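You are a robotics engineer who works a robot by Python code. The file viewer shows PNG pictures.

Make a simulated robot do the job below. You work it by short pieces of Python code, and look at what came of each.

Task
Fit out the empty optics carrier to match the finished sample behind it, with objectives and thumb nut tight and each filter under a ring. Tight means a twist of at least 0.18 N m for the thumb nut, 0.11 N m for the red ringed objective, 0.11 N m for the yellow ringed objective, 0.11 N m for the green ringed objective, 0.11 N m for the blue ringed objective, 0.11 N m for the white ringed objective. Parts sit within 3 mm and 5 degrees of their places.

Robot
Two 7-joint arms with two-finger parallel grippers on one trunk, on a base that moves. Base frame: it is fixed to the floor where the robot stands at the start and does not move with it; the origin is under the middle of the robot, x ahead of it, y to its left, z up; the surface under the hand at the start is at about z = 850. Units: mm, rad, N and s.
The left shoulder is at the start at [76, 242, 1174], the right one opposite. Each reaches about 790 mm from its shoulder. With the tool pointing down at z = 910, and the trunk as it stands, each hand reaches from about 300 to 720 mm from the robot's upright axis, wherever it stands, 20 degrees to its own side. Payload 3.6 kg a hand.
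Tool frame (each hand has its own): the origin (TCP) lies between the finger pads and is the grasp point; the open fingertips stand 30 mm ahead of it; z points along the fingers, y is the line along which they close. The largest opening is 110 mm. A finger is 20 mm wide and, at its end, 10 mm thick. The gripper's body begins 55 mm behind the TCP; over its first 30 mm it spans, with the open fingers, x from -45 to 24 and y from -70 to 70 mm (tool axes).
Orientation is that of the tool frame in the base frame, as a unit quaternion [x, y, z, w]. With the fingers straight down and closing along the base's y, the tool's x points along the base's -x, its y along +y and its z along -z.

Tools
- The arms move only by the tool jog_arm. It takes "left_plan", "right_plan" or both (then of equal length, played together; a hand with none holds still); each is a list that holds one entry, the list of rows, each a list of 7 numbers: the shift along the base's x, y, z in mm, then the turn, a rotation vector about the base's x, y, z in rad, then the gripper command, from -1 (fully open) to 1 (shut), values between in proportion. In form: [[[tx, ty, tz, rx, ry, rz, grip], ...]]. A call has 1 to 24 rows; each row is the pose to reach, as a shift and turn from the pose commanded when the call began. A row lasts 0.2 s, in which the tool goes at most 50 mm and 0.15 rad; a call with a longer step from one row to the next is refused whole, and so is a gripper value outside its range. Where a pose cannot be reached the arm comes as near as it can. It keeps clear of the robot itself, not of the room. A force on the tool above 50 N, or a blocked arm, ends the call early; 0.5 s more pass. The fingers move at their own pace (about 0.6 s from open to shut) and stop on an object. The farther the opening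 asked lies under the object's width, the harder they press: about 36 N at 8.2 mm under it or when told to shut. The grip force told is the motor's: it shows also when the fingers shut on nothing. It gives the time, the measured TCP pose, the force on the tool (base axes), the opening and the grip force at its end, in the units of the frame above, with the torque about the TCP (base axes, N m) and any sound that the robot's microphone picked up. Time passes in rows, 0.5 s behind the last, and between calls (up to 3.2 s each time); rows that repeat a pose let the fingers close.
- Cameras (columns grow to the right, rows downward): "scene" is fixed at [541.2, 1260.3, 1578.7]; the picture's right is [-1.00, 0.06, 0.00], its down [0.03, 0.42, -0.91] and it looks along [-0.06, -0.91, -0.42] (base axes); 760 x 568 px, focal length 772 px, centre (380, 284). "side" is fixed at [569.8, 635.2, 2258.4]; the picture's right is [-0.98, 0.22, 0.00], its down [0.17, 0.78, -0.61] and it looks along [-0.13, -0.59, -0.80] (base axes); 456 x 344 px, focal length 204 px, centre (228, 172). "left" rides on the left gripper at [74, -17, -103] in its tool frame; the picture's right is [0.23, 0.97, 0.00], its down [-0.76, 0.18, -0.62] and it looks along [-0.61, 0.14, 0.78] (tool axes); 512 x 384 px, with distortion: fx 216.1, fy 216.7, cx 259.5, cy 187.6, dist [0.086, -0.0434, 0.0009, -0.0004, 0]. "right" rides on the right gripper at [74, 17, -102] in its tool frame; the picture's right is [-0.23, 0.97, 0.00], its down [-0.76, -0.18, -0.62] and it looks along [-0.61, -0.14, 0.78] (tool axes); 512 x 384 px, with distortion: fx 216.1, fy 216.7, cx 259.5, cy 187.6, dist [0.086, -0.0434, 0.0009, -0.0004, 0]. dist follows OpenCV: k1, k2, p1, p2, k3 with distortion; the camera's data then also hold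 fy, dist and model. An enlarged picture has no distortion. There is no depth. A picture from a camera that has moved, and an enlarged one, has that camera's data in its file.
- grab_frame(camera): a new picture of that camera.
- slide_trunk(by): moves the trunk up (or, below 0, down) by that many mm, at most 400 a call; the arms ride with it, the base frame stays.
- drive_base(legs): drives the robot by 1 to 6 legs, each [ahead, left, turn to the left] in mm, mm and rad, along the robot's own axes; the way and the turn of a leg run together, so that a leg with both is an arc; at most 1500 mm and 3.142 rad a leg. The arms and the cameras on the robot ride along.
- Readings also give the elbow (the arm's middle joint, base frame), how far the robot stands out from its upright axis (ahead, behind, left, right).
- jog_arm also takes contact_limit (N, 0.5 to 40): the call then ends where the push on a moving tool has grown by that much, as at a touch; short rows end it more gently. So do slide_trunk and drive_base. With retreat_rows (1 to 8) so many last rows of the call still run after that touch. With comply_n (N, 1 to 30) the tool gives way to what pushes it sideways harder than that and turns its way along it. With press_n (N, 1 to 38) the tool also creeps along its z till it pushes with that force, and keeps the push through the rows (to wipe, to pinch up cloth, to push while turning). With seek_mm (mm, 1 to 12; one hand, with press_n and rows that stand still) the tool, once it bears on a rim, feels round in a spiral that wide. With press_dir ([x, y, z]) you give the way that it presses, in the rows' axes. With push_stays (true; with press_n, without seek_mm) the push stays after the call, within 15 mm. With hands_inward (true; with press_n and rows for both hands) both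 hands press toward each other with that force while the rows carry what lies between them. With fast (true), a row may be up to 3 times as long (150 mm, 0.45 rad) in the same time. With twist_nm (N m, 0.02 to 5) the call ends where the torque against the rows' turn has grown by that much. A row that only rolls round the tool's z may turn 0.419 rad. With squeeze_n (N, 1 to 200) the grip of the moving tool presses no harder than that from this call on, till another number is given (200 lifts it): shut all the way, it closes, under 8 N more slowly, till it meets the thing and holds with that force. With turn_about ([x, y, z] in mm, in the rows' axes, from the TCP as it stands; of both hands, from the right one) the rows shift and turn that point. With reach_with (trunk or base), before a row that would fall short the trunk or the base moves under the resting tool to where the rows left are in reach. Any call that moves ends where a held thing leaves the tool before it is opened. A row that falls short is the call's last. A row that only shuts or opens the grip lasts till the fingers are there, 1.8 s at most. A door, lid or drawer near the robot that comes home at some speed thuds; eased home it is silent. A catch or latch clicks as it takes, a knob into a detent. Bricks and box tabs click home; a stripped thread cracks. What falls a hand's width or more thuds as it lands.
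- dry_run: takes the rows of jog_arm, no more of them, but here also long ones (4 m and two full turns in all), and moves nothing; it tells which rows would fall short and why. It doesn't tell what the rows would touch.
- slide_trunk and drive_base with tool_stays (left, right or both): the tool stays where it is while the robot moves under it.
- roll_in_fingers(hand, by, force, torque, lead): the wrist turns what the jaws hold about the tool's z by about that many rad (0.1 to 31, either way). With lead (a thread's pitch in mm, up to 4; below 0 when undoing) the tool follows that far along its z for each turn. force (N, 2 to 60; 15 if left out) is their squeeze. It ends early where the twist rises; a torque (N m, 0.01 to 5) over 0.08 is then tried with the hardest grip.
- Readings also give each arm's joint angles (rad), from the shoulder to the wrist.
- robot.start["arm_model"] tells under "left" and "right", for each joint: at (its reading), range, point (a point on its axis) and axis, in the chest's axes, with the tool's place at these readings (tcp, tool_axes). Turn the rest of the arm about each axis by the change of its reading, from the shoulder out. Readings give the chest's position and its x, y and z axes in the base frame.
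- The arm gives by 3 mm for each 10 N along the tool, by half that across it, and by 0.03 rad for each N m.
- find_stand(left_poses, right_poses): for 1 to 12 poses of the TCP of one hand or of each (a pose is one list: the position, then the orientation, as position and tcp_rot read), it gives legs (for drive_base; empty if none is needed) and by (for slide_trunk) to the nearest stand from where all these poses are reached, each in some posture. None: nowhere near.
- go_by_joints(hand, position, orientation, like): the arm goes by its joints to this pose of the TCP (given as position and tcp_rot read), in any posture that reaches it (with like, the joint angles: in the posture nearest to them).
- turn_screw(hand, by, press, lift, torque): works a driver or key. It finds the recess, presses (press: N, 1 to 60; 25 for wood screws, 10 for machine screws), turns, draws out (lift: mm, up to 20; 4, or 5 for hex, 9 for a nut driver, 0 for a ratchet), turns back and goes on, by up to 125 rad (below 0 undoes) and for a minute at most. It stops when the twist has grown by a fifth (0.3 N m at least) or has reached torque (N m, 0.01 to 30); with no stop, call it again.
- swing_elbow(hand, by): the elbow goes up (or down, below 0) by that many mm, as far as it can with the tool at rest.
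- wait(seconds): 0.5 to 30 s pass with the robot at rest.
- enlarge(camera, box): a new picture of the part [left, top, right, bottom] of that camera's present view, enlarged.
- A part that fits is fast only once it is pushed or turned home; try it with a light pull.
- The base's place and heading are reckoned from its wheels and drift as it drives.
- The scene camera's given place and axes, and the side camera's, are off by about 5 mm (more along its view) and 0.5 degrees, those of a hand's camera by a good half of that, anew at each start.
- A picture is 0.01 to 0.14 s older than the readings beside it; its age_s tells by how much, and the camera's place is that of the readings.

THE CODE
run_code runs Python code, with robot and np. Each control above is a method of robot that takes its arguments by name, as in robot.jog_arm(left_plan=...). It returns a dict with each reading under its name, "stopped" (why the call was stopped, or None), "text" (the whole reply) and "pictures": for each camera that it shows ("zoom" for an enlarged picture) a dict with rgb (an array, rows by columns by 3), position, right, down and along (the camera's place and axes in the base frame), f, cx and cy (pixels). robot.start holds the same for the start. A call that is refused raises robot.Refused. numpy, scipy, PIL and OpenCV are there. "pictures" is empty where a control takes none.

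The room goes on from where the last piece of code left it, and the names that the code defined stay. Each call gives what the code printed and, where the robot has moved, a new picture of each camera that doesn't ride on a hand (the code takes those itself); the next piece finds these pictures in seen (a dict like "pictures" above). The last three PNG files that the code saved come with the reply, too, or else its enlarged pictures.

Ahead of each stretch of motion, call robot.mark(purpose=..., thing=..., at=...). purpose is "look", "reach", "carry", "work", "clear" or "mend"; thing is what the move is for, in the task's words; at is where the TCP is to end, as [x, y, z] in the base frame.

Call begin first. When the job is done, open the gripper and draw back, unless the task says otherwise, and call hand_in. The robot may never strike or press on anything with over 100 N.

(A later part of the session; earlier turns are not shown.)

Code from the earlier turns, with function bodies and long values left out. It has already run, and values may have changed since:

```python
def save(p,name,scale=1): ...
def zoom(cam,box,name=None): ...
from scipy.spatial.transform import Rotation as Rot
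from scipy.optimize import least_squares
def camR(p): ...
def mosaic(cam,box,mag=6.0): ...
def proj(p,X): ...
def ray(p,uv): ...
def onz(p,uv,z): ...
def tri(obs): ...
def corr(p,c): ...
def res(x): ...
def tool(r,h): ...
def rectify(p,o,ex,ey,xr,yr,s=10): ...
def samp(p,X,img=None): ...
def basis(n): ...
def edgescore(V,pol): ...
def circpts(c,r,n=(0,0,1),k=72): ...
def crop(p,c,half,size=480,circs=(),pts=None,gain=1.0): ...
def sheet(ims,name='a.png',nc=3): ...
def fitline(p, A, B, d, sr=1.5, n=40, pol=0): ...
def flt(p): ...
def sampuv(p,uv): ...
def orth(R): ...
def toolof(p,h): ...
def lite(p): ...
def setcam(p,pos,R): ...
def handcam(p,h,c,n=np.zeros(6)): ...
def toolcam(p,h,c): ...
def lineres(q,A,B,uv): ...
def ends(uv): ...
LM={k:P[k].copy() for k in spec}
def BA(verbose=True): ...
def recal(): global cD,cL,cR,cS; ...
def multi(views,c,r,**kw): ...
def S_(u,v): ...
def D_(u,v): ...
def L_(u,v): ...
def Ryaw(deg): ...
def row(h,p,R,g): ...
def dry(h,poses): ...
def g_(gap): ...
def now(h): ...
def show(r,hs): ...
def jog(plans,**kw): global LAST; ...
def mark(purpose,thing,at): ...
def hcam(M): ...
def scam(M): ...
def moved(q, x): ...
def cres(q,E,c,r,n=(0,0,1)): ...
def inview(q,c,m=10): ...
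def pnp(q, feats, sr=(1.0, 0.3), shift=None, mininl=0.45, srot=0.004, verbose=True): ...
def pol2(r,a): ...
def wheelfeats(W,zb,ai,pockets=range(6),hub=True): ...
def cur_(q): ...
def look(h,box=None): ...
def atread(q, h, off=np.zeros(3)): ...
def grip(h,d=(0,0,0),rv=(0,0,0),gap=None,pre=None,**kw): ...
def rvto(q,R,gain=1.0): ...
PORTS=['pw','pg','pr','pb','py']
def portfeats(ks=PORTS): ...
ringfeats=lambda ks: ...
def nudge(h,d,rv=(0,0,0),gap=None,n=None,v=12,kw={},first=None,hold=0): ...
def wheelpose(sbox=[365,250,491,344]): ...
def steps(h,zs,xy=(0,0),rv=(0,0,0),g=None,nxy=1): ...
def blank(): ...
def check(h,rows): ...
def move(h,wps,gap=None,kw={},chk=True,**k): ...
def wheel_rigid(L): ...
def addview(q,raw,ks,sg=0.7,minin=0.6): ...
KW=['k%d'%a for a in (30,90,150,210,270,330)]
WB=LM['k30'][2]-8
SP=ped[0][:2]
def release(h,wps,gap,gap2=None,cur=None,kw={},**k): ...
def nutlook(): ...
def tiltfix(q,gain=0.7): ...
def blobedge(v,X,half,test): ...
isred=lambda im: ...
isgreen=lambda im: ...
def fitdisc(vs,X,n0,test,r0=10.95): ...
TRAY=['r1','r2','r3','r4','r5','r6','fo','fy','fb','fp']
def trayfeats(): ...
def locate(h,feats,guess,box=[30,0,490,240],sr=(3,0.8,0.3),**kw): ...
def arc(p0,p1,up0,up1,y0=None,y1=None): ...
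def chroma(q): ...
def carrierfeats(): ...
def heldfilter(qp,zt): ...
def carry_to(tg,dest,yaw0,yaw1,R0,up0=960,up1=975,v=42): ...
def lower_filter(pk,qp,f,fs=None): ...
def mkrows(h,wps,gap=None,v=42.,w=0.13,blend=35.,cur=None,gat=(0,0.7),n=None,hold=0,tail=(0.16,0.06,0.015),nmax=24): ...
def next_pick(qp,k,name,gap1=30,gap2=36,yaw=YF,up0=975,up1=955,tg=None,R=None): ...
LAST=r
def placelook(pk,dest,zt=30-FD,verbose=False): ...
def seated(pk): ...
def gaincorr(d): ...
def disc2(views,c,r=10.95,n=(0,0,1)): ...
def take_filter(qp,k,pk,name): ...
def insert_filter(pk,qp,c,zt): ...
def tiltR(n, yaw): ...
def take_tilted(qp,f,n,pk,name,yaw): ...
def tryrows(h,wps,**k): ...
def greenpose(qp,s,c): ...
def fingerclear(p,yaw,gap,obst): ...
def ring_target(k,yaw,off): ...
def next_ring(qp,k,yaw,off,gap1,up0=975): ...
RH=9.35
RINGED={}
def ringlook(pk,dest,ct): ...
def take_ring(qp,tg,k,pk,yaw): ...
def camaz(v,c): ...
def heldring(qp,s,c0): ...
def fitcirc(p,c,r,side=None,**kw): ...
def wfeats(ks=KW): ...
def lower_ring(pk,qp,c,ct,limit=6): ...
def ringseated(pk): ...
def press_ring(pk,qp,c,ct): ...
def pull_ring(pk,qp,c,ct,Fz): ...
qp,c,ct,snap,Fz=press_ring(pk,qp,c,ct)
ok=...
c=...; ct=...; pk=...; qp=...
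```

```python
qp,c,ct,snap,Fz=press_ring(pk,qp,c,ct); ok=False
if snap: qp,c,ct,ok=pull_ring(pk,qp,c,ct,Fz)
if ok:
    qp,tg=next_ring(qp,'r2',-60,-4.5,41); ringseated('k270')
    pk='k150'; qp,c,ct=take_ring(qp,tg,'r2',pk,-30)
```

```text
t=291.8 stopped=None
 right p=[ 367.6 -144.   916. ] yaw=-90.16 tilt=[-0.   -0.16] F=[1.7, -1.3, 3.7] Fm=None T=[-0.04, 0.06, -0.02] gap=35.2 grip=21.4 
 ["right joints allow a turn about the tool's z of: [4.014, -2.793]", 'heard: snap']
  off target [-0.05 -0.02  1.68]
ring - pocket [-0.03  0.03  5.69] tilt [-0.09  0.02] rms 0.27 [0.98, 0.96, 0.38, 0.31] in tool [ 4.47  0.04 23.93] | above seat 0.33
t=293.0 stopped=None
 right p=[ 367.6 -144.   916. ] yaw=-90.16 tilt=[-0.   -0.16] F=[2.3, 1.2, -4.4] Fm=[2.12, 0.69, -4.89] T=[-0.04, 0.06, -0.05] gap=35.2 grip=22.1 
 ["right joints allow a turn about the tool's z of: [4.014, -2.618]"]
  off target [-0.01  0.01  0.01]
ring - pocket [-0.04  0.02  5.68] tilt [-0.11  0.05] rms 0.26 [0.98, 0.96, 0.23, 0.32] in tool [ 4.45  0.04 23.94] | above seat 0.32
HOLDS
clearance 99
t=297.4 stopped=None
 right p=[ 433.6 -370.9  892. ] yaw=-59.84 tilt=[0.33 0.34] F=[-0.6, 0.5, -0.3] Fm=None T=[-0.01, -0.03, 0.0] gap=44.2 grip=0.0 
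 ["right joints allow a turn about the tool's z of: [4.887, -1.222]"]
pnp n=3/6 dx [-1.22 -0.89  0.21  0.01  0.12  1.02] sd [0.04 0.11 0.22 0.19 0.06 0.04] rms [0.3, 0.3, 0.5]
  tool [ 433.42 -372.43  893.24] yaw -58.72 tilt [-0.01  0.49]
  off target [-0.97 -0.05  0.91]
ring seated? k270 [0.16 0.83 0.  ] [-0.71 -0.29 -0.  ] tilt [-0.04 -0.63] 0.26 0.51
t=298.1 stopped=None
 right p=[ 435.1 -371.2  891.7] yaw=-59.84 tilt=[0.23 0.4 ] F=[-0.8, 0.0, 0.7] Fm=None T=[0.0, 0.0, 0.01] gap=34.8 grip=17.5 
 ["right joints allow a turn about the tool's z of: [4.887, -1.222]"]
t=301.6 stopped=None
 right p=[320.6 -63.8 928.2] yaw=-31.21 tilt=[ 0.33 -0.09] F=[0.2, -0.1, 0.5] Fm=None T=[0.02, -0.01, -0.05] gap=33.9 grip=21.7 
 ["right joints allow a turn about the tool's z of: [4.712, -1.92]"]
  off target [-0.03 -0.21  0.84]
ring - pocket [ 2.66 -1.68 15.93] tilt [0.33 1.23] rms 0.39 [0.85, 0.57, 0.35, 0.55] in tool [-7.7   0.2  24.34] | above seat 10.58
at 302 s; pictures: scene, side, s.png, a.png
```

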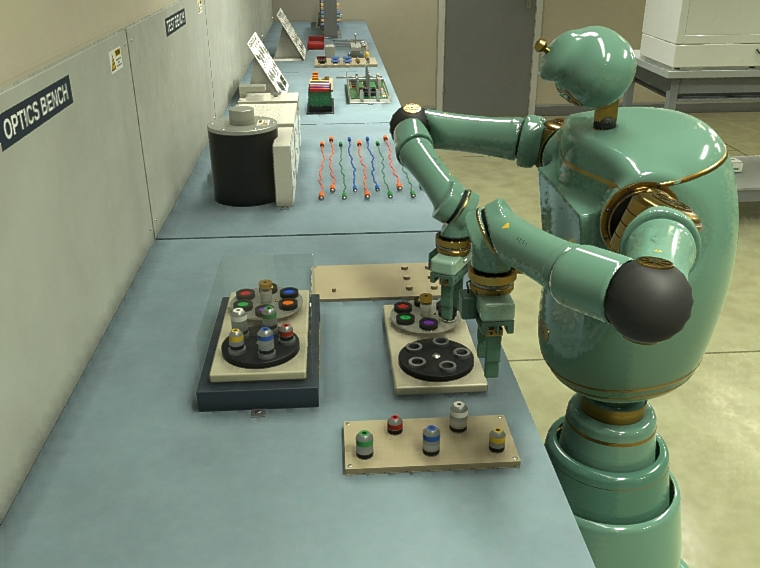

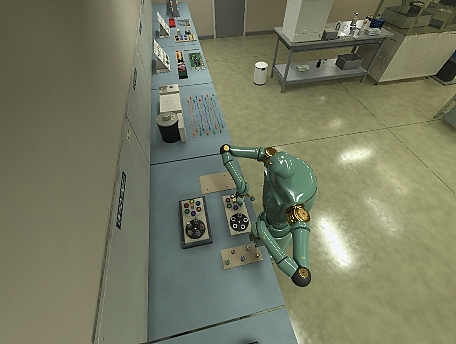

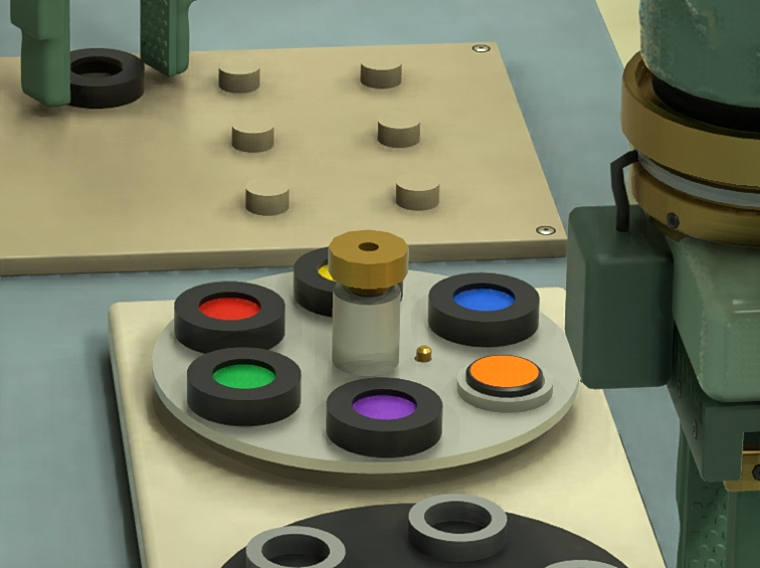

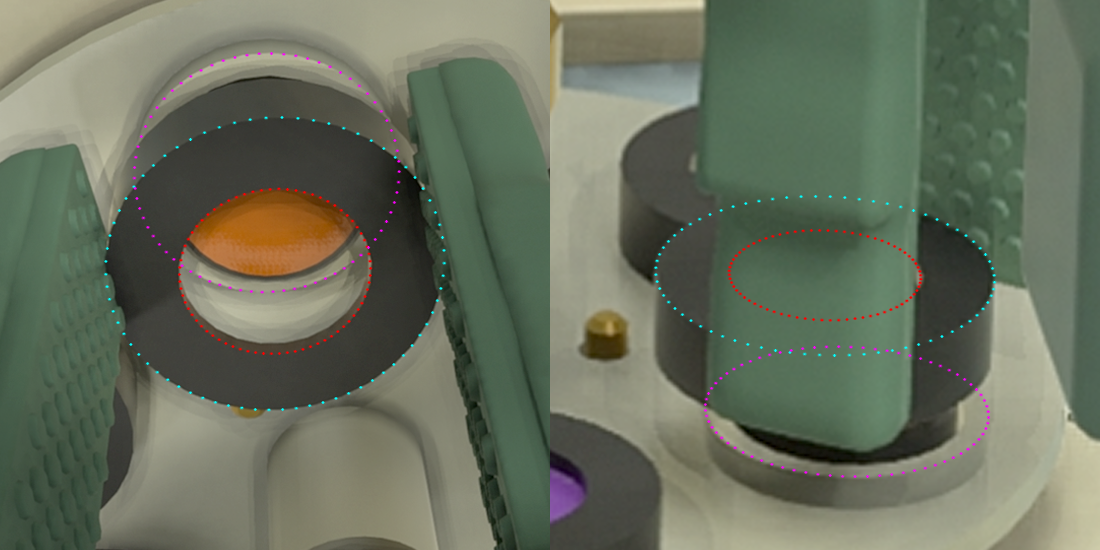

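```python
d=(LM[pk]-c)[:2]*0.9
r=jog({'right':steps('right',[0.8,2.4,4.0,4.9],d,nxy=2)},contact_limit=5,squeeze_n=14)
qp,c,ct=ringlook(pk,qp['pt']+np.r_[d,-4.9],ct)
```

```text
t=302.6 stopped=None
 right p=[317.9 -62.3 924. ] yaw=-31.21 tilt=[ 0.22 -0.06] F=[-0.3, 0.0, -0.2] Fm=None T=[0.02, 0.02, 0.02] gap=33.9 grip=14.7 
 ["right joints allow a turn about the tool's z of: [4.712, -1.92]"]
  off target [-0.03  0.21  1.03]
ring - pocket [ 0.25  0.04 11.99] tilt [0.28 1.24] rms 0.64 [0.93, 1.0, 0.42, 0.51] in tool [-7.72  0.19 24.41] | above seat 6.64
at 303 s; pictures: scene, side, a.png
```

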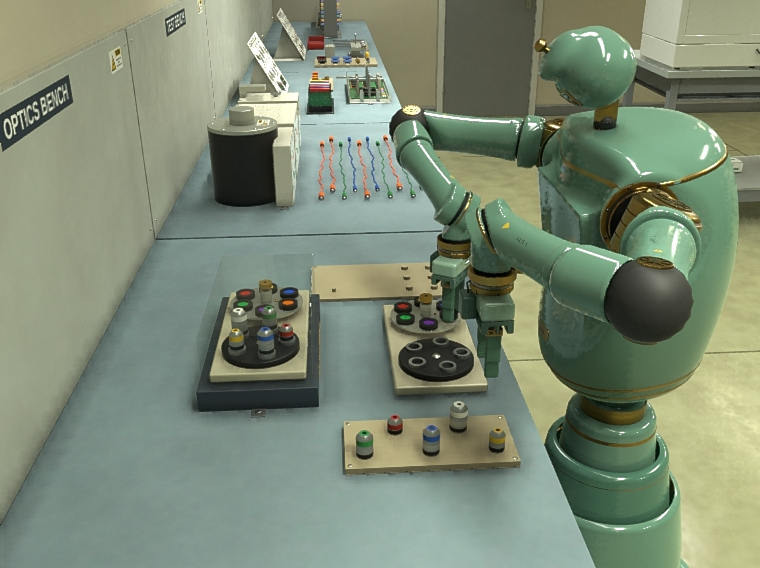

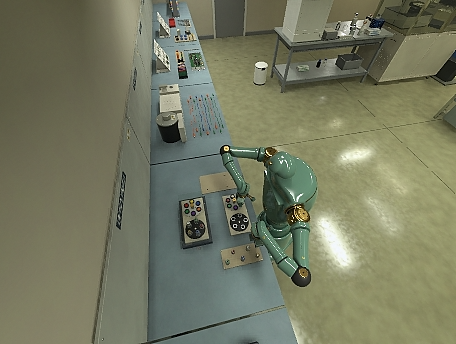

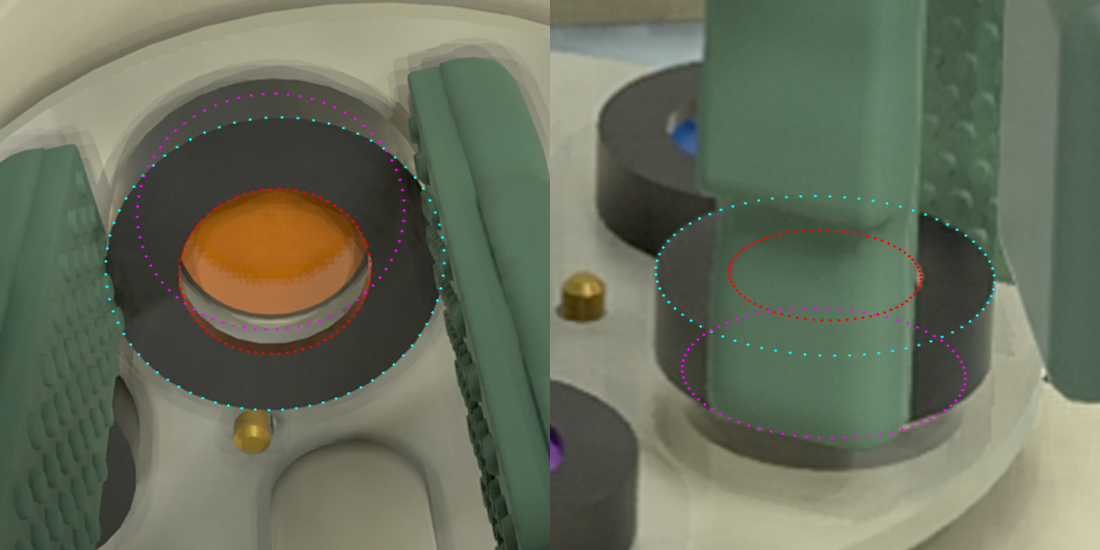

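```python
print('last time',LAST['time'],pk,TRAY,list(RINGED))
qp,c,ct=ringlook(pk,qp['pt'],ct)
assert 5.5<c[2]-(WB+4+RH)<7.5 and np.linalg.norm((c-LM[pk])[:2])<0.8
qp,c,ct,snap,Fz=press_ring(pk,qp,c,ct); ok=False
if snap: qp,c,ct,ok=pull_ring(pk,qp,c,ct,Fz)
```

```text
last time 302.6 k150 [] ['k90', 'k330', 'k210', 'k30', 'k270']
  off target [-0.    0.01  0.01]
ring - pocket [ 0.24  0.06 12.06] tilt [0.29 1.19] rms 0.41 [0.93, 1.0, 0.31, 0.56] in tool [-7.69  0.2  24.35] | above seat 6.70
t=305.1 stopped=None
 right p=[317.9 -61.4 917.5] yaw=-31.10 tilt=[0.53 0.21] F=[-1.6, 2.9, 7.0] Fm=None T=[0.13, -0.09, -0.01] gap=33.9 grip=14.3 
 ["right joints allow a turn about the tool's z of: [4.712, -2.094]", 'heard: snap']
  off target [-0.09 -0.04  0.  ]
ring - pocket [-0.01  0.02  5.5 ] tilt [0.09 0.46] rms 0.28 [0.96, 1.0, 0.38, 0.52] in tool [-7.7   0.15 24.42] | above seat 0.14
t=306.3 stopped=None
 right p=[318.  -61.3 917.6] yaw=-31.21 tilt=[ 0.47 -0.01] F=[0.5, -0.2, -5.7] Fm=[0.04, -0.3, -4.54] T=[0.06, -0.09, 0.03] gap=33.9 grip=14.8 
 ["right joints allow a turn about the tool's z of: [4.712, -2.094]"]
  off target [0.07 0.03 0.04]
ring - pocket [-0.02 -0.01  5.5 ] tilt [0.06 0.25] rms 0.29 [0.96, 1.0, 0.36, 0.61] in tool [-7.68  0.14 24.46] | above seat 0.14
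HOLDS
at 306 s; pictures: scene, side, a.png
```

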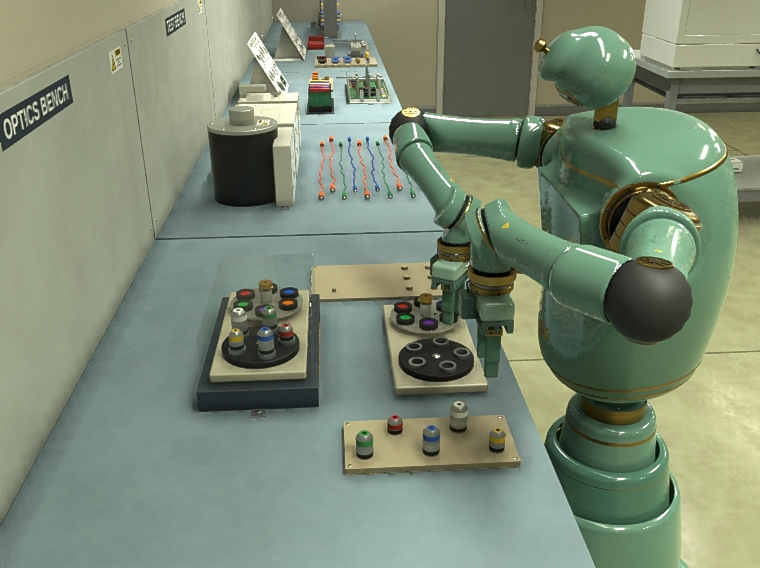

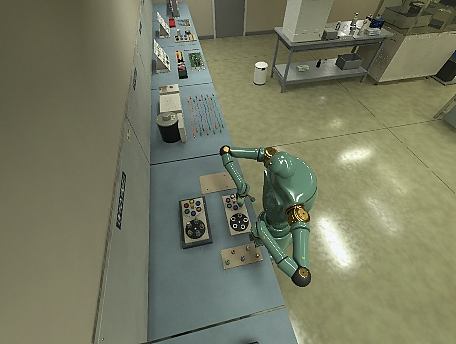

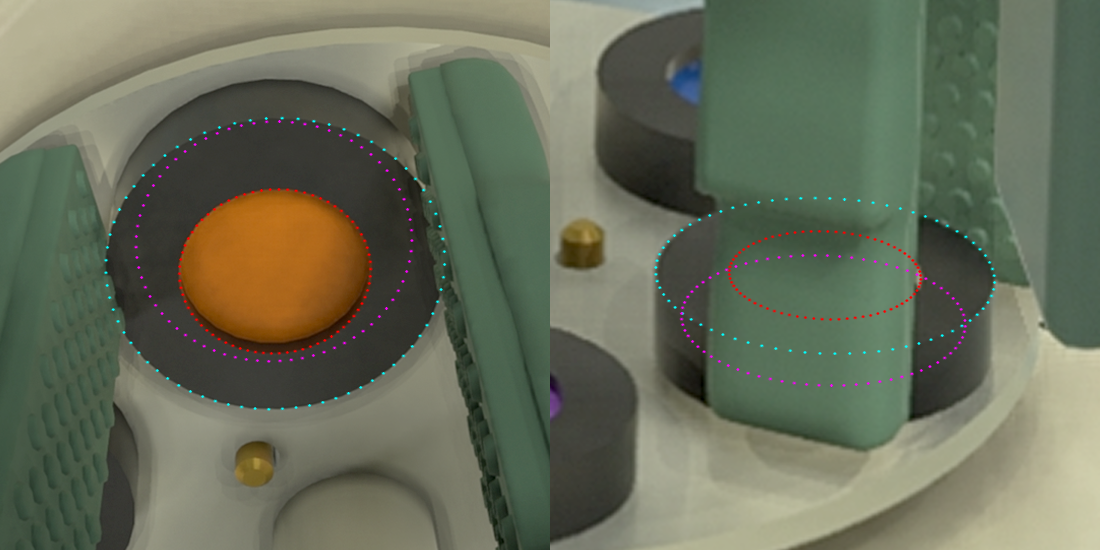

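```python
p=qp['pt']; park=np.array([430,-300,1060.])
mark('clear','ring',park)
r=release('right',[(np.r_[p[:2],1000],None),(park,-30)],42,110,cur=cur_(qp),blend=[45],nmax=23,gat=(0.3,0.9))
ringseated('k150')
s=scam(mosaic('scene',[335,330,530,480]))
OB=dict(oy='py',orr='pr',og='pg',ob='pb',ow='pw'); OT=LM['uA'][2]; print('tray top',OT)
ql=hcam(mosaic('left',[0,0,512,240])); save(ql,'b.png',0.4)
ims=[]; OG={}
for k in OB:
    f=fitcirc(s,LM[k],3.4,pol=1,sr=2); c=f['c']; c0=c.copy()
    z=c[2]-12; e=[]
    d=c-s['position']; u=np.array([-d[1],d[0],0]); u/=np.linalg.norm(u)
    for sg in (1,-1):
        pts,x,o=fitline(s,np.r_[c[:2],c[2]-12]+sg*u*12.5,np.r_[c[:2],c[2]-17]+sg*u*12.5,sg*u,sr=2.2); e.append(12.5+x[0]+x[1]/2)
    print(k,LM[k],c-LM[k],round(f['inl'],2),'radii',np.round(e,2),'height',round(c[2]-OT,1)); OG[k]=np.mean(e)
    ims.append(crop(s,np.r_[c[:2],884],30,330,[(c,3.4),(c-[0,0,8],OG[k]),(np.r_[c[:2],OT],OG[k])],gain=1.2))
sheet(ims,'a.png',5)
```

```text
t=310.6 stopped=None
 right p=[ 431.  -298.3 1060.1] yaw=-30.27 tilt=[0. 0.] F=[-0.8, -0.1, -0.1] Fm=None T=[-0.01, 0.02, 0.0] gap=107.9 grip=0.1 
 ["right joints allow a turn about the tool's z of: [5.934, -0.698]"]
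ring seated? k150 [ 0.01 -0.13 -0.  ] [-0.04 -0.26  0.  ] tilt [-0.06  0.25] 0.97 0.92
tray top 862.248106125324
oy [307.52 319.89 898.71] [ 0.01 -0.01  0.  ] 1.0 radii [12.1  12.09] height 36.5
orr [456.77 260.74 888.49] [-0.04  0.02  0.  ] 1.0 radii [12.14 12.05] height 26.2
og [506.76 316.78 901.5 ] [-0.02  0.    0.  ] 1.0 radii [13.18 13.17] height 39.3
ob [406.8  316.88 905.56] [-0.06  0.02  0.  ] 1.0 radii [13.12 13.11] height 43.3
ow [356.73 260.85 907.54] [0.02 0.03 0.  ] 1.0 radii [14.21 14.23] height 45.3
at 311 s; pictures: scene, side, s.png, b.png, a.png
```

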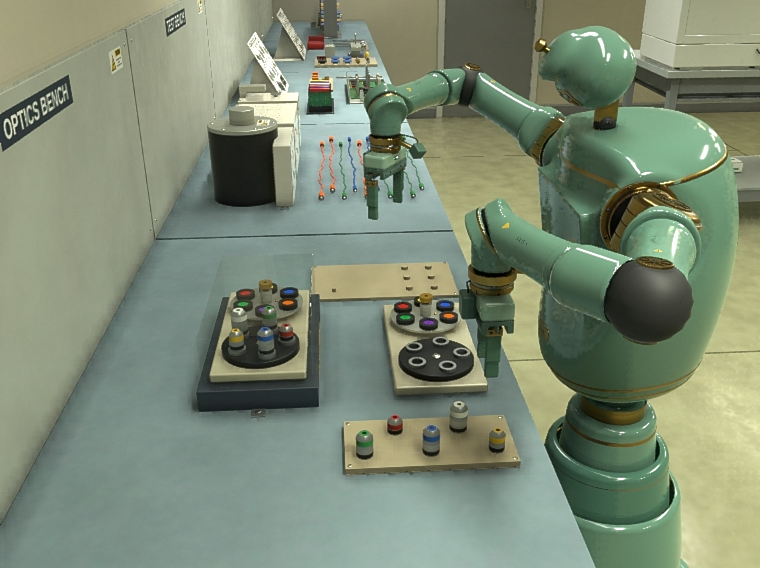

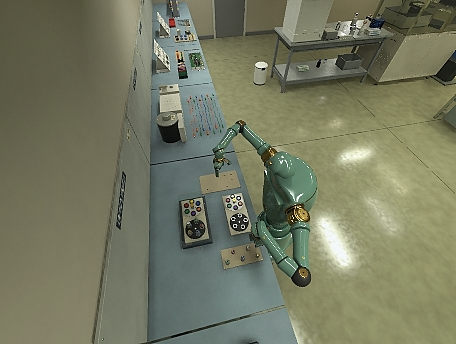

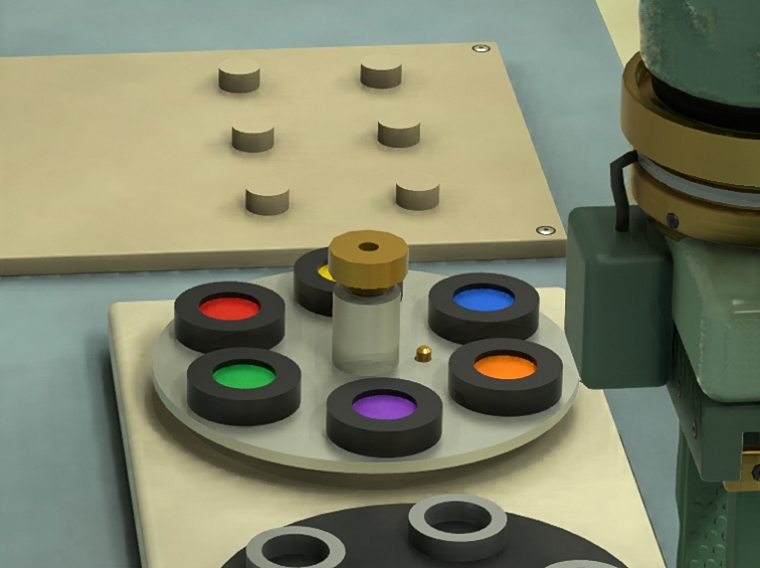

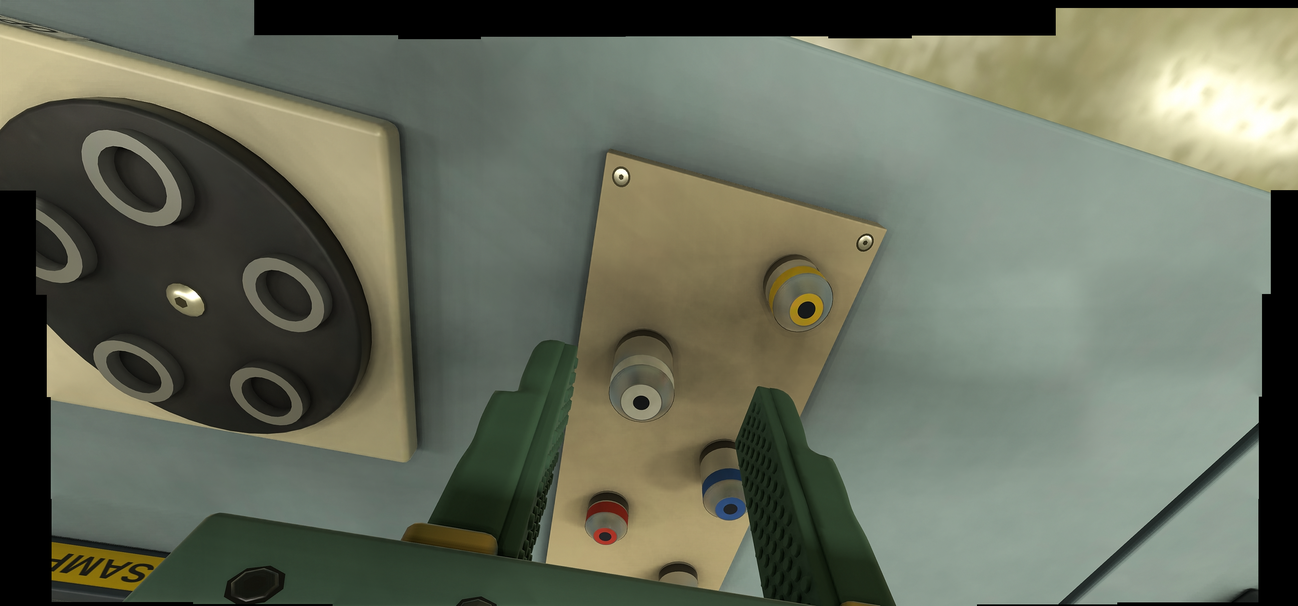

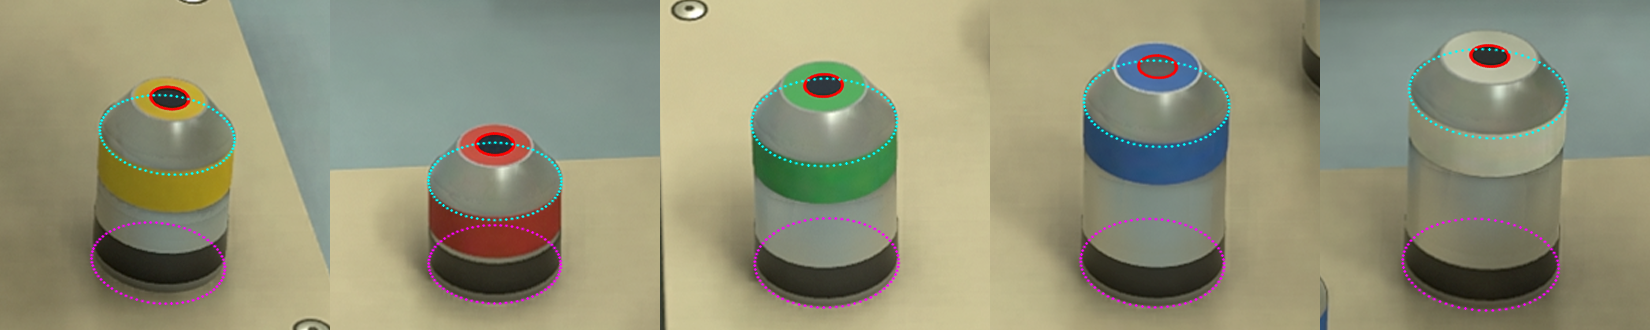

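```python
OTRAY=list(OB); OIN={}
def objfeats():
    F=[(LM[k],3.4,dict(pol=1)) for k in OTRAY]+[(LM[k],3.62,dict(pol=1)) for k in ('uA','uB','uC','uD')]
    return F
def turretfeats(skip=None):
    F=portfeats([p_ for p_ in PORTS if p_ not in OIN and p_!=skip])+[(c_,3.4,dict(pol=1)) for c_ in OIN.values()]
    for k in KW: F+=[(RINGED[k],18.42,dict(side='far',fixr=True)),(RINGED[k],10.42,dict(side='near',fixr=True))]
    return F+[(np.r_[SP,925.53],3.33,dict(pol=1))]
chroma(ql); qp=pnp(ql,[x for x in objfeats() if abs(x[0][0]-LM['oy'][0])>1]+portfeats(),shift=[-1,0,0],sr=(4,0.8,0.3))
m=multi([s,qp],LM['oy'],3.4,pol=1,sr=2.5); print(m); LM['oy']=m[0]
for k in OB:
    if k!='oy': print(k,multi([s,qp],LM[k],3.4,pol=1,sr=1)[0]-LM[k])
SOFF=np.array([310.0,0.25,40.43]); HT={}
for k,sk in (('oy','sy'),('orr','sr'),('og','sg'),('ob','sb'),('ow','sw')):
    HT[k]=LM[sk][2]-SOFF[2]; print(k,'sample says',LM[sk]-SOFF-LM[OB[k]],'final top',round(HT[k],2))
NAME=dict(oy='yellow',orr='red',og='green',ob='blue',ow='white'); OD=9.0
k='ow'; tg=LM[k]+[0,0,OD]
mark('reach','white ringed objective',tg)
r=move('left',[(np.r_[tg[:2],975],0),(tg,0)],gap=40,cur=cur_(qp),v=28,blend=25)
qp=locate('left',objfeats()+portfeats(),tg)
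f=fitcirc(qp,LM[k],3.4,pol=1,sr=2); print(f['c']-LM[k],'in tool',qp['Rt'].T@(f['c']-qp['pt']))
save(qp,'a.png',0.4)
```

```text
pnp n=16/18 dx [ 0.06  1.77  0.    0.07 -0.08  0.08] sd [0.06 0.06 0.06 0.02 0.03 0.01] rms [0.5, 0.8, 0.4, 0.9, 0.3, 0.3, 0.2, 0.4, 0.2, 0.3, 0.3, 0.6, 0.2, 0.5, 0.2, 0.3]
  tool [ 316.3   259.77 1003.55] yaw -0.07 tilt [-0.32  0.02]
(array([306.78, 316.81, 896.49]), array([3.41, 3.48]), array([0.02, 0.02]), [1.0, 1.0])
orr [-0.07 -0.01 -0.05]
og [-0.17 -0.6  -0.63]
ob [-0.05 -0.15 -0.09]
ow [ 0.02 -0.03 -0.04]
oy sample says [-0.03 -0.29 33.87] final top 923.03
orr sample says [ 0.01 -0.26 25.92] final top 915.08
og sample says [-0.02 -0.23 38.94] final top 928.1
ob sample says [ 0.   -0.24 42.94] final top 932.1
ow sample says [-0.01 -0.19 44.89] final top 934.05
t=312.8 stopped=None
 left p=[356.4 261.5 915.3] yaw=-0.11 tilt=[0.23 0.11] F=[-0.5, -0.8, -0.4] Fm=None T=[0.03, -0.01, 0.03] gap=40.0 grip=0.1 
 ["left joints allow a turn about the tool's z of: [4.712, -1.222]"]
pnp n=5/19 dx [ 0.43  1.3  -0.34 -0.03 -0.28  0.04] sd [0.04 0.03 0.05 0.04 0.04 0.02] rms [1.2, 1.3, 1.1, 0.2, 0.6]
  tool [356.3  260.98 916.15] yaw -0.20 tilt [0.33 0.19]
  off target [-0.43  0.13 -0.38]
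[ 0.05 -0.1   0.  ] in tool [-0.44 -0.26  8.62]
at 313 s; pictures: scene, side, a.png
```

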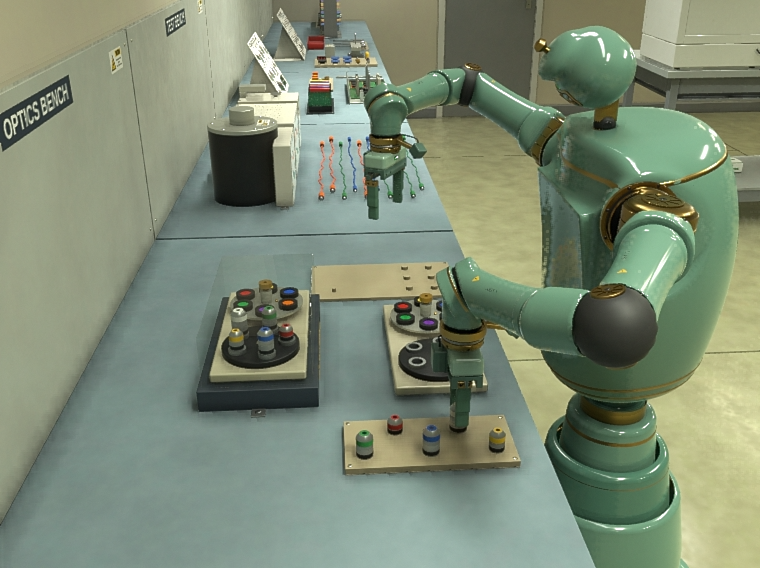

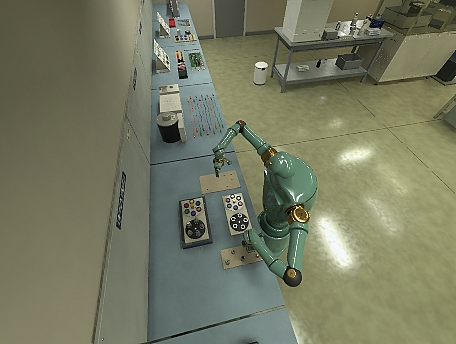

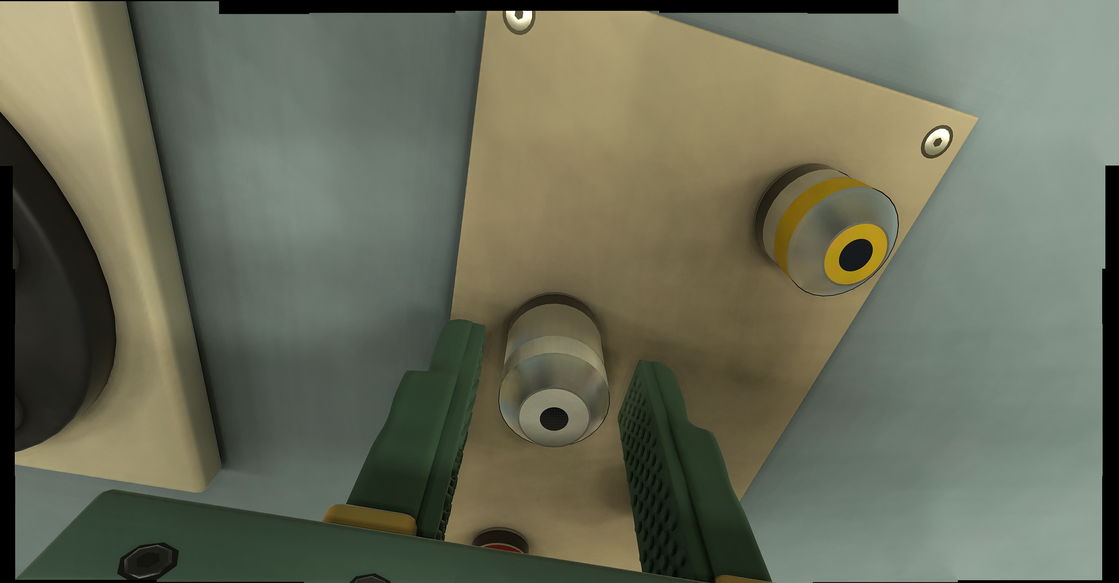

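```python
def take_obj(qp,k,yaw=0,hover=13):
    f=fitcirc(qp,LM[k],3.4,pol=1,sr=2); assert f['inl']>0.7 and np.linalg.norm(f['c']-LM[k])<1.2
    tg=f['c']+[0,0,OD]; d=tg-qp['pt']; d[2]=0 if abs(d[2])<1.5 else d[2]
    if np.linalg.norm(d)<0.45: d=np.zeros(3)
    r=grip('left',0.7*d,squeeze_n=25); assert 2*OG[k]-3.6<r['left_finger_gap']<2*OG[k]+0.5
    p=qp['pt']+d; zt=p[2]-LM[k][2]; OTRAY.remove(k); pk=OB[k]
    dest=np.r_[LM[pk][:2],HT[k]+hover+zt]
    # carry with the thread's end at least 15 mm over everything on the way
    clear=max([LM[j][2] for j in OTRAY]+[c_[2] for c_ in OIN.values()]+[890])+15+(HT[k]-LM[pk][2])+8+zt
    mark('carry',NAME[k]+' ringed objective',dest-[0,0,hover-2])
    z0=max(clear-15,p[2]+55); z1=max(clear,dest[2]+35)
    move('left',[(np.r_[p[:2],z0],None),(np.r_[dest[:2],z1],yaw),(dest,yaw)],cur=(p,qp['Rt']),blend=[22,22],v=36)
    return objlook(k,dest,zt)
def objlook(k,dest,zt,name='a.png'):
    pk=OB[k]; qp=locate('left',turretfeats(pk if dest[2]-zt-HT[k]<8 else None),dest,verbose=False)
    c0=qp['pt']+qp['Rt']@[0,0,zt]; f=fitcirc(qp,c0,3.42,n=-qp['Rt'][:,2],pol=1,sr=2); c=f['c']
    s=scam(mosaic('scene',[375,290,501,384])); ax=-qp['Rt'][:,2]
    print('top - port',c-LM[pk],'r %.2f inl %.2f'%(f['r'],f['inl']),'in tool',qp['Rt'].T@(c-qp['pt']),'tool tilt',np.degrees(qp['Rt'][:2,2]),'| above seat %.2f'%(c[2]-HT[k]))
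    H=HT[k]-LM[pk][2]; ci=[(c,3.42),(c-ax*8,OG[k]-0.15),(c-ax*H,OG[k]-0.15),(LM[pk],10.26)]
    sheet([crop(qp,c-ax*H*0.5,34,600,ci,gain=1.3),crop(s,c-ax*H*0.8,30,600,ci,gain=1.3)],name,2)
    return qp,s,c,zt
qp,s,c,zt=take_obj(qp,'ow')
```

```text
t=314.0 stopped=None
 left p=[357.1 260.9 915. ] yaw=-0.11 tilt=[0.11 0.11] F=[0.4, 0.3, 0.2] Fm=None T=[0.0, 0.0, -0.01] gap=27.3 grip=24.3 
 ["left joints allow a turn about the tool's z of: [4.712, -1.222]"]
t=316.9 stopped=None
 left p=[403.9  42.  957.3] yaw=0.46 tilt=[-0.34 -0.23] F=[0.0, 0.1, -2.2] Fm=None T=[0.01, 0.0, 0.0] gap=27.3 grip=23.6 
 ["left joints allow a turn about the tool's z of: [5.76, -1.745]"]
  off target [-0.54 -0.78 -0.11]
top - port [-0.46 -0.71 57.78] r 3.50 inl 1.00 in tool [-0.13  0.1   8.62] tool tilt [-0.33 -0.18] | above seat 12.89
at 317 s; pictures: scene, side, a.png
```

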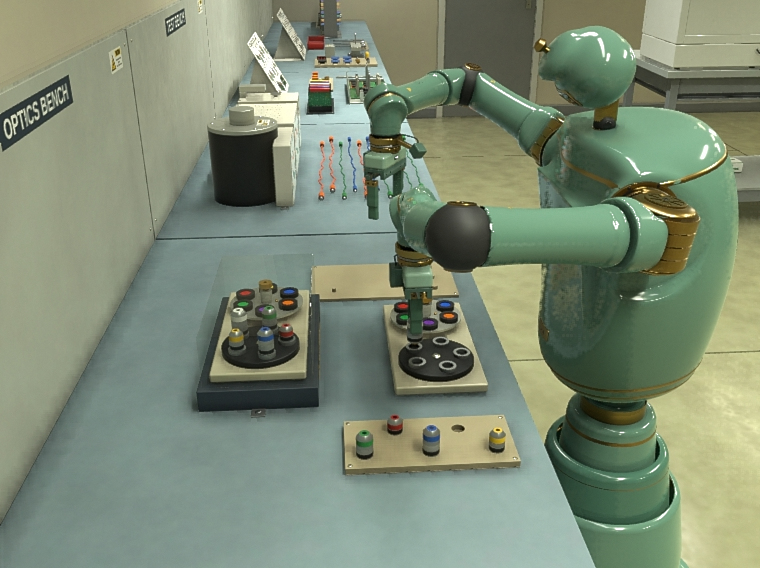

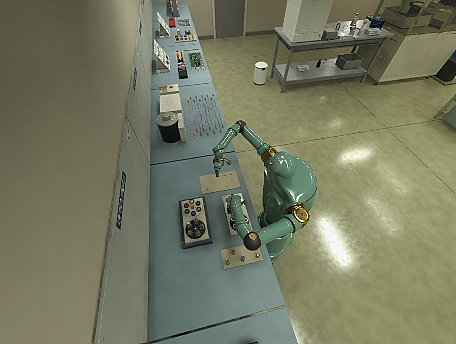

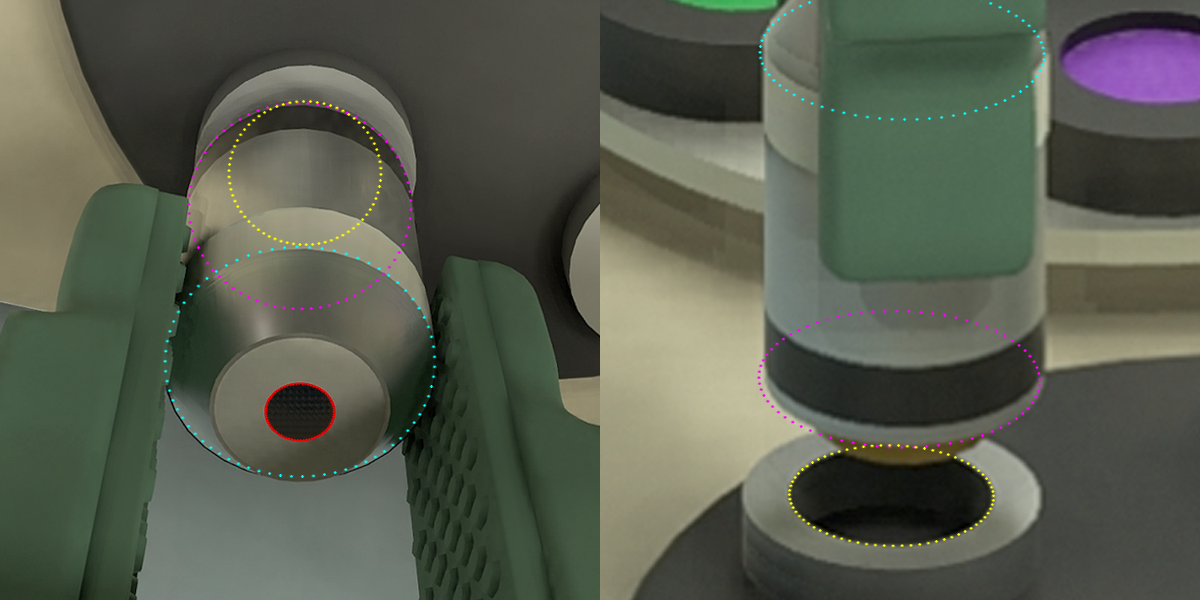

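```python
def objbase(k,qp,s,c,show_=True):
    H=HT[k]-LM[OB[k]][2]; ax=-qp['Rt'][:,2]; R_=OG[k]-0.12; cb=c-ax*(H-7.3); fs=[]
    for v in (qp,s):
        ph=camaz(v,cb); fs.append(fitcirc(v,cb,R_,n=ax,pol=-1,sr=1.3,fixr=True,arc=[(ph-(60 if v is qp else 80),ph+(60 if v is qp else 80))],na=240))
    use=[(v,f) for v,f in zip((qp,s),fs) if f['inl']>0.5]
    o=least_squares(lambda x:np.concatenate([cres(v,f['E'],x,R_,ax) for v,f in use]+[[(x[2]-cb[2])/0.3]]),cb,loss='soft_l1',f_scale=0.5)
    b=o.x; a=(c-b)/np.linalg.norm(c-b); end=b-a*(7.3+4.5)
    print('band',b-LM[OB[k]],'dz %.2f'%(b[2]-cb[2]),[round(f['inl'],2) for f in fs],'rms %.2f'%np.sqrt(np.mean(o.fun**2)),'lean',np.degrees(a[:2]),'thread end - port',end-LM[OB[k]])
    if show_: sheet([crop(v,b,24,600,[(b,R_,ax),(end,10,ax),(LM[OB[k]],10.26)],gain=1.3) for v in (qp,s)],'a.png',2)
    return b,a,end
b,a,end=objbase('ow',qp,s,c)
```

```text
band [-1.16 -0.97 21.93] dz 1.74 [0.91, 0.99] rms 0.47 lean [1.12 0.43] thread end - port [-1.39 -1.06 10.13]
at 317 s; pictures: a.png
```

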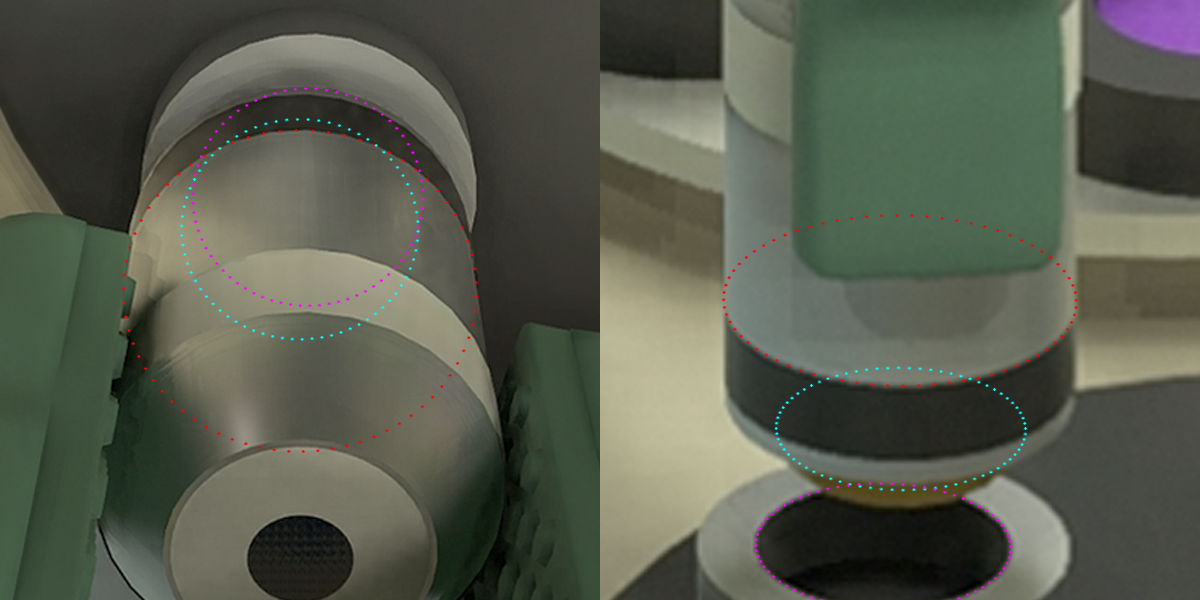

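```python
def objbase(k,qp,s,c,show_=True):
    H=HT[k]-LM[OB[k]][2]; ax=-qp['Rt'][:,2]; R_=OG[k]-0.12; cb=c-ax*(H-9.0); fs=[]
    for v in (qp,s):
        ph=camaz(v,cb); w_=60 if v is qp else 80; fs.append(fitcirc(v,cb,R_,n=ax,pol=-1,sr=1.2,fixr=True,arc=[(ph-w_,ph+w_)],na=240))
    use=[(v,f) for v,f in zip((qp,s),fs) if f['inl']>0.5]
    o=least_squares(lambda x:np.concatenate([cres(v,f['E'],x,R_,ax) for v,f in use]+[[(x[2]-cb[2])/0.3],(x[:2]-cb[:2])/1.0]),cb,loss='soft_l1',f_scale=0.5)
    b=o.x; a=(c-b)/np.linalg.norm(c-b); a=(a+ax)/2; end=b-a*(9+4.5)
    print('band',b-LM[OB[k]],'dz %.2f'%(b[2]-cb[2]),[round(f['inl'],2) for f in fs],'rms %.2f'%np.sqrt(np.mean(o.fun**2)),'thread end - port',end-LM[OB[k]])
    if show_: sheet([crop(v,b,26,550,[(b,R_,ax),(end,10,ax),(LM[OB[k]],14.95)],gain=1.3) for v in (qp,s)],'a.png',2)
    return b,end
def line_up(k,qp,end,zt,above=1.3):
    rv=tiltfix(qp,0.8); e2=qp['pt']+Rot.from_rotvec(rv).as_matrix()@(end-qp['pt']); d=(LM[OB[k]]-e2)[:2]; n=np.linalg.norm(d); dc=d*(max(0.65*n,n-0.4)/max(n,1e-6))
    D=end[2]-LM[OB[k]][2]-above
    jog({'left':steps('left',np.array([0.2,0.5,0.78,0.94,1])*D,dc,rv,nxy=2)},contact_limit=5)
    qp,s,c,zt=objlook(k,qp['pt']+np.r_[d,-D],zt); b,end=objbase(k,qp,s,c); return qp,s,c,end
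b,end=objbase('ow',qp,s,c,False)
qp,s,c,end=line_up('ow',qp,end,zt)
```

```text
band [-1.17 -0.97 21.93] dz 0.04 [1.0, 0.99] rms 0.20 thread end - port [-1.34 -1.04  8.43]
t=318.4 stopped=None
 left p=[404.5  43.  948.8] yaw=0.46 tilt=[-0.34 -0.12] F=[-0.4, -0.4, -2.3] Fm=None T=[0.02, -0.01, 0.0] gap=27.3 grip=23.8 
 ["left joints allow a turn about the tool's z of: [5.585, -1.745]"]
  off target [ 0.46 -0.01  0.17]
top - port [ 1.07  0.19 50.81] r 3.50 inl 1.00 in tool [-0.13  0.1   8.62] tool tilt [-0.33 -0.15] | above seat 5.92
band [ 0.37 -0.07 14.96] dz 0.03 [1.0, 0.98] rms 0.25 thread end - port [ 0.2  -0.13  1.46]
at 318 s; pictures: scene, side, a.png
```

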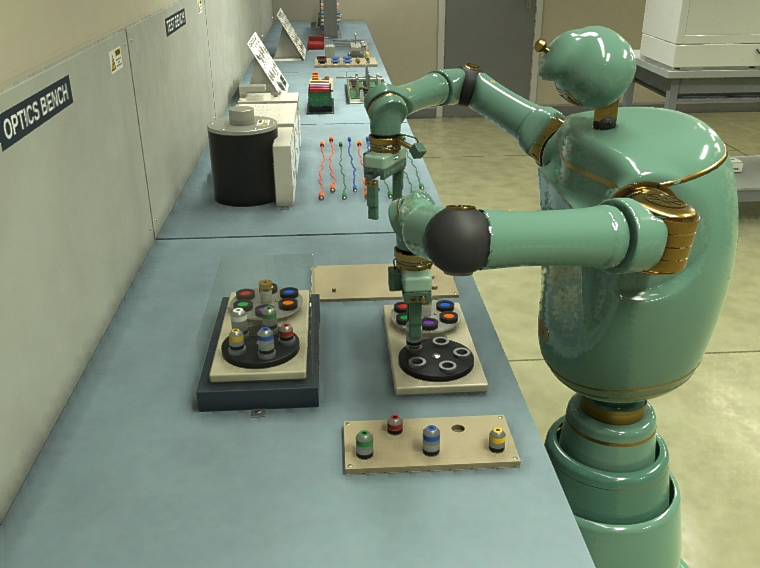

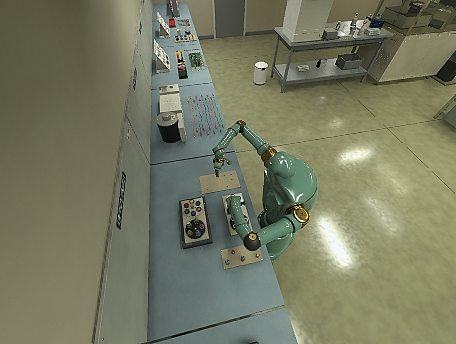

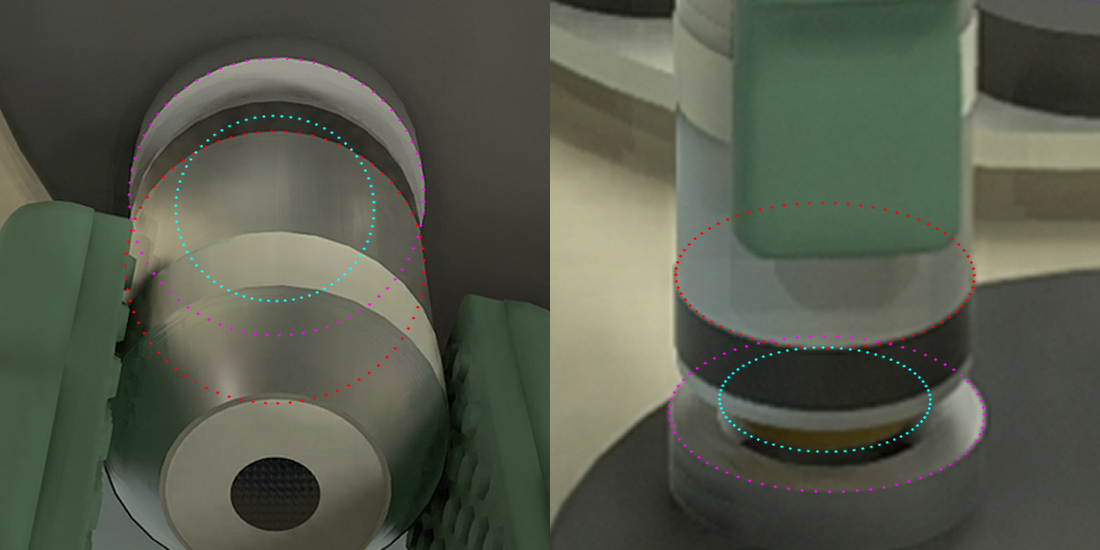

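```python
def enter(k,qp,c,end,zt):
    d=(LM[OB[k]]-end)[:2]; D=c[2]-HT[k]
    jog({'left':steps('left',np.arange(0.5,D+0.6,0.6),0.55*d)},contact_limit=4.5)
    z=now('left')[0]
    qp,s,c,zt=objlook(k,qp['pt']+np.r_[d,-(D-2.5)],zt); b,end=objbase(k,qp,s,c); return qp,s,c,end
qp,s,c,end=enter('ow',qp,c,end,zt)
```

```text
t=321.0 stopped=stopped in row 10 (left hand): the force on the tool changed by as much as was asked; the commanded pose now lies on the row's line, as far along as the tool got
 left p=[403.4  41.8 945.6] yaw=0.46 tilt=[-0.34 -0.12] F=[-2.5, 0.6, -0.4] Fm=None T=[0.0, -0.03, -0.04] gap=27.3 grip=23.4 
 ["left joints allow a turn about the tool's z of: [5.585, -1.745]", "stopped in row 10 (left hand): the force on the tool changed by as much as was asked; the commanded pose now lies on the row's line, as far along as the tool got"]
  off target [-0.29 -0.14  0.4 ]
top - port [ 0.3   0.1  47.79] r 3.50 inl 1.00 in tool [0.14 0.01 8.62] tool tilt [-0.36 -0.13] | above seat 2.90
band [-0.07  0.02 11.84] dz -0.06 [1.0, 0.98] rms 0.16 thread end - port [-0.18 -0.01 -1.66]
at 321 s; pictures: scene, side, a.png
```

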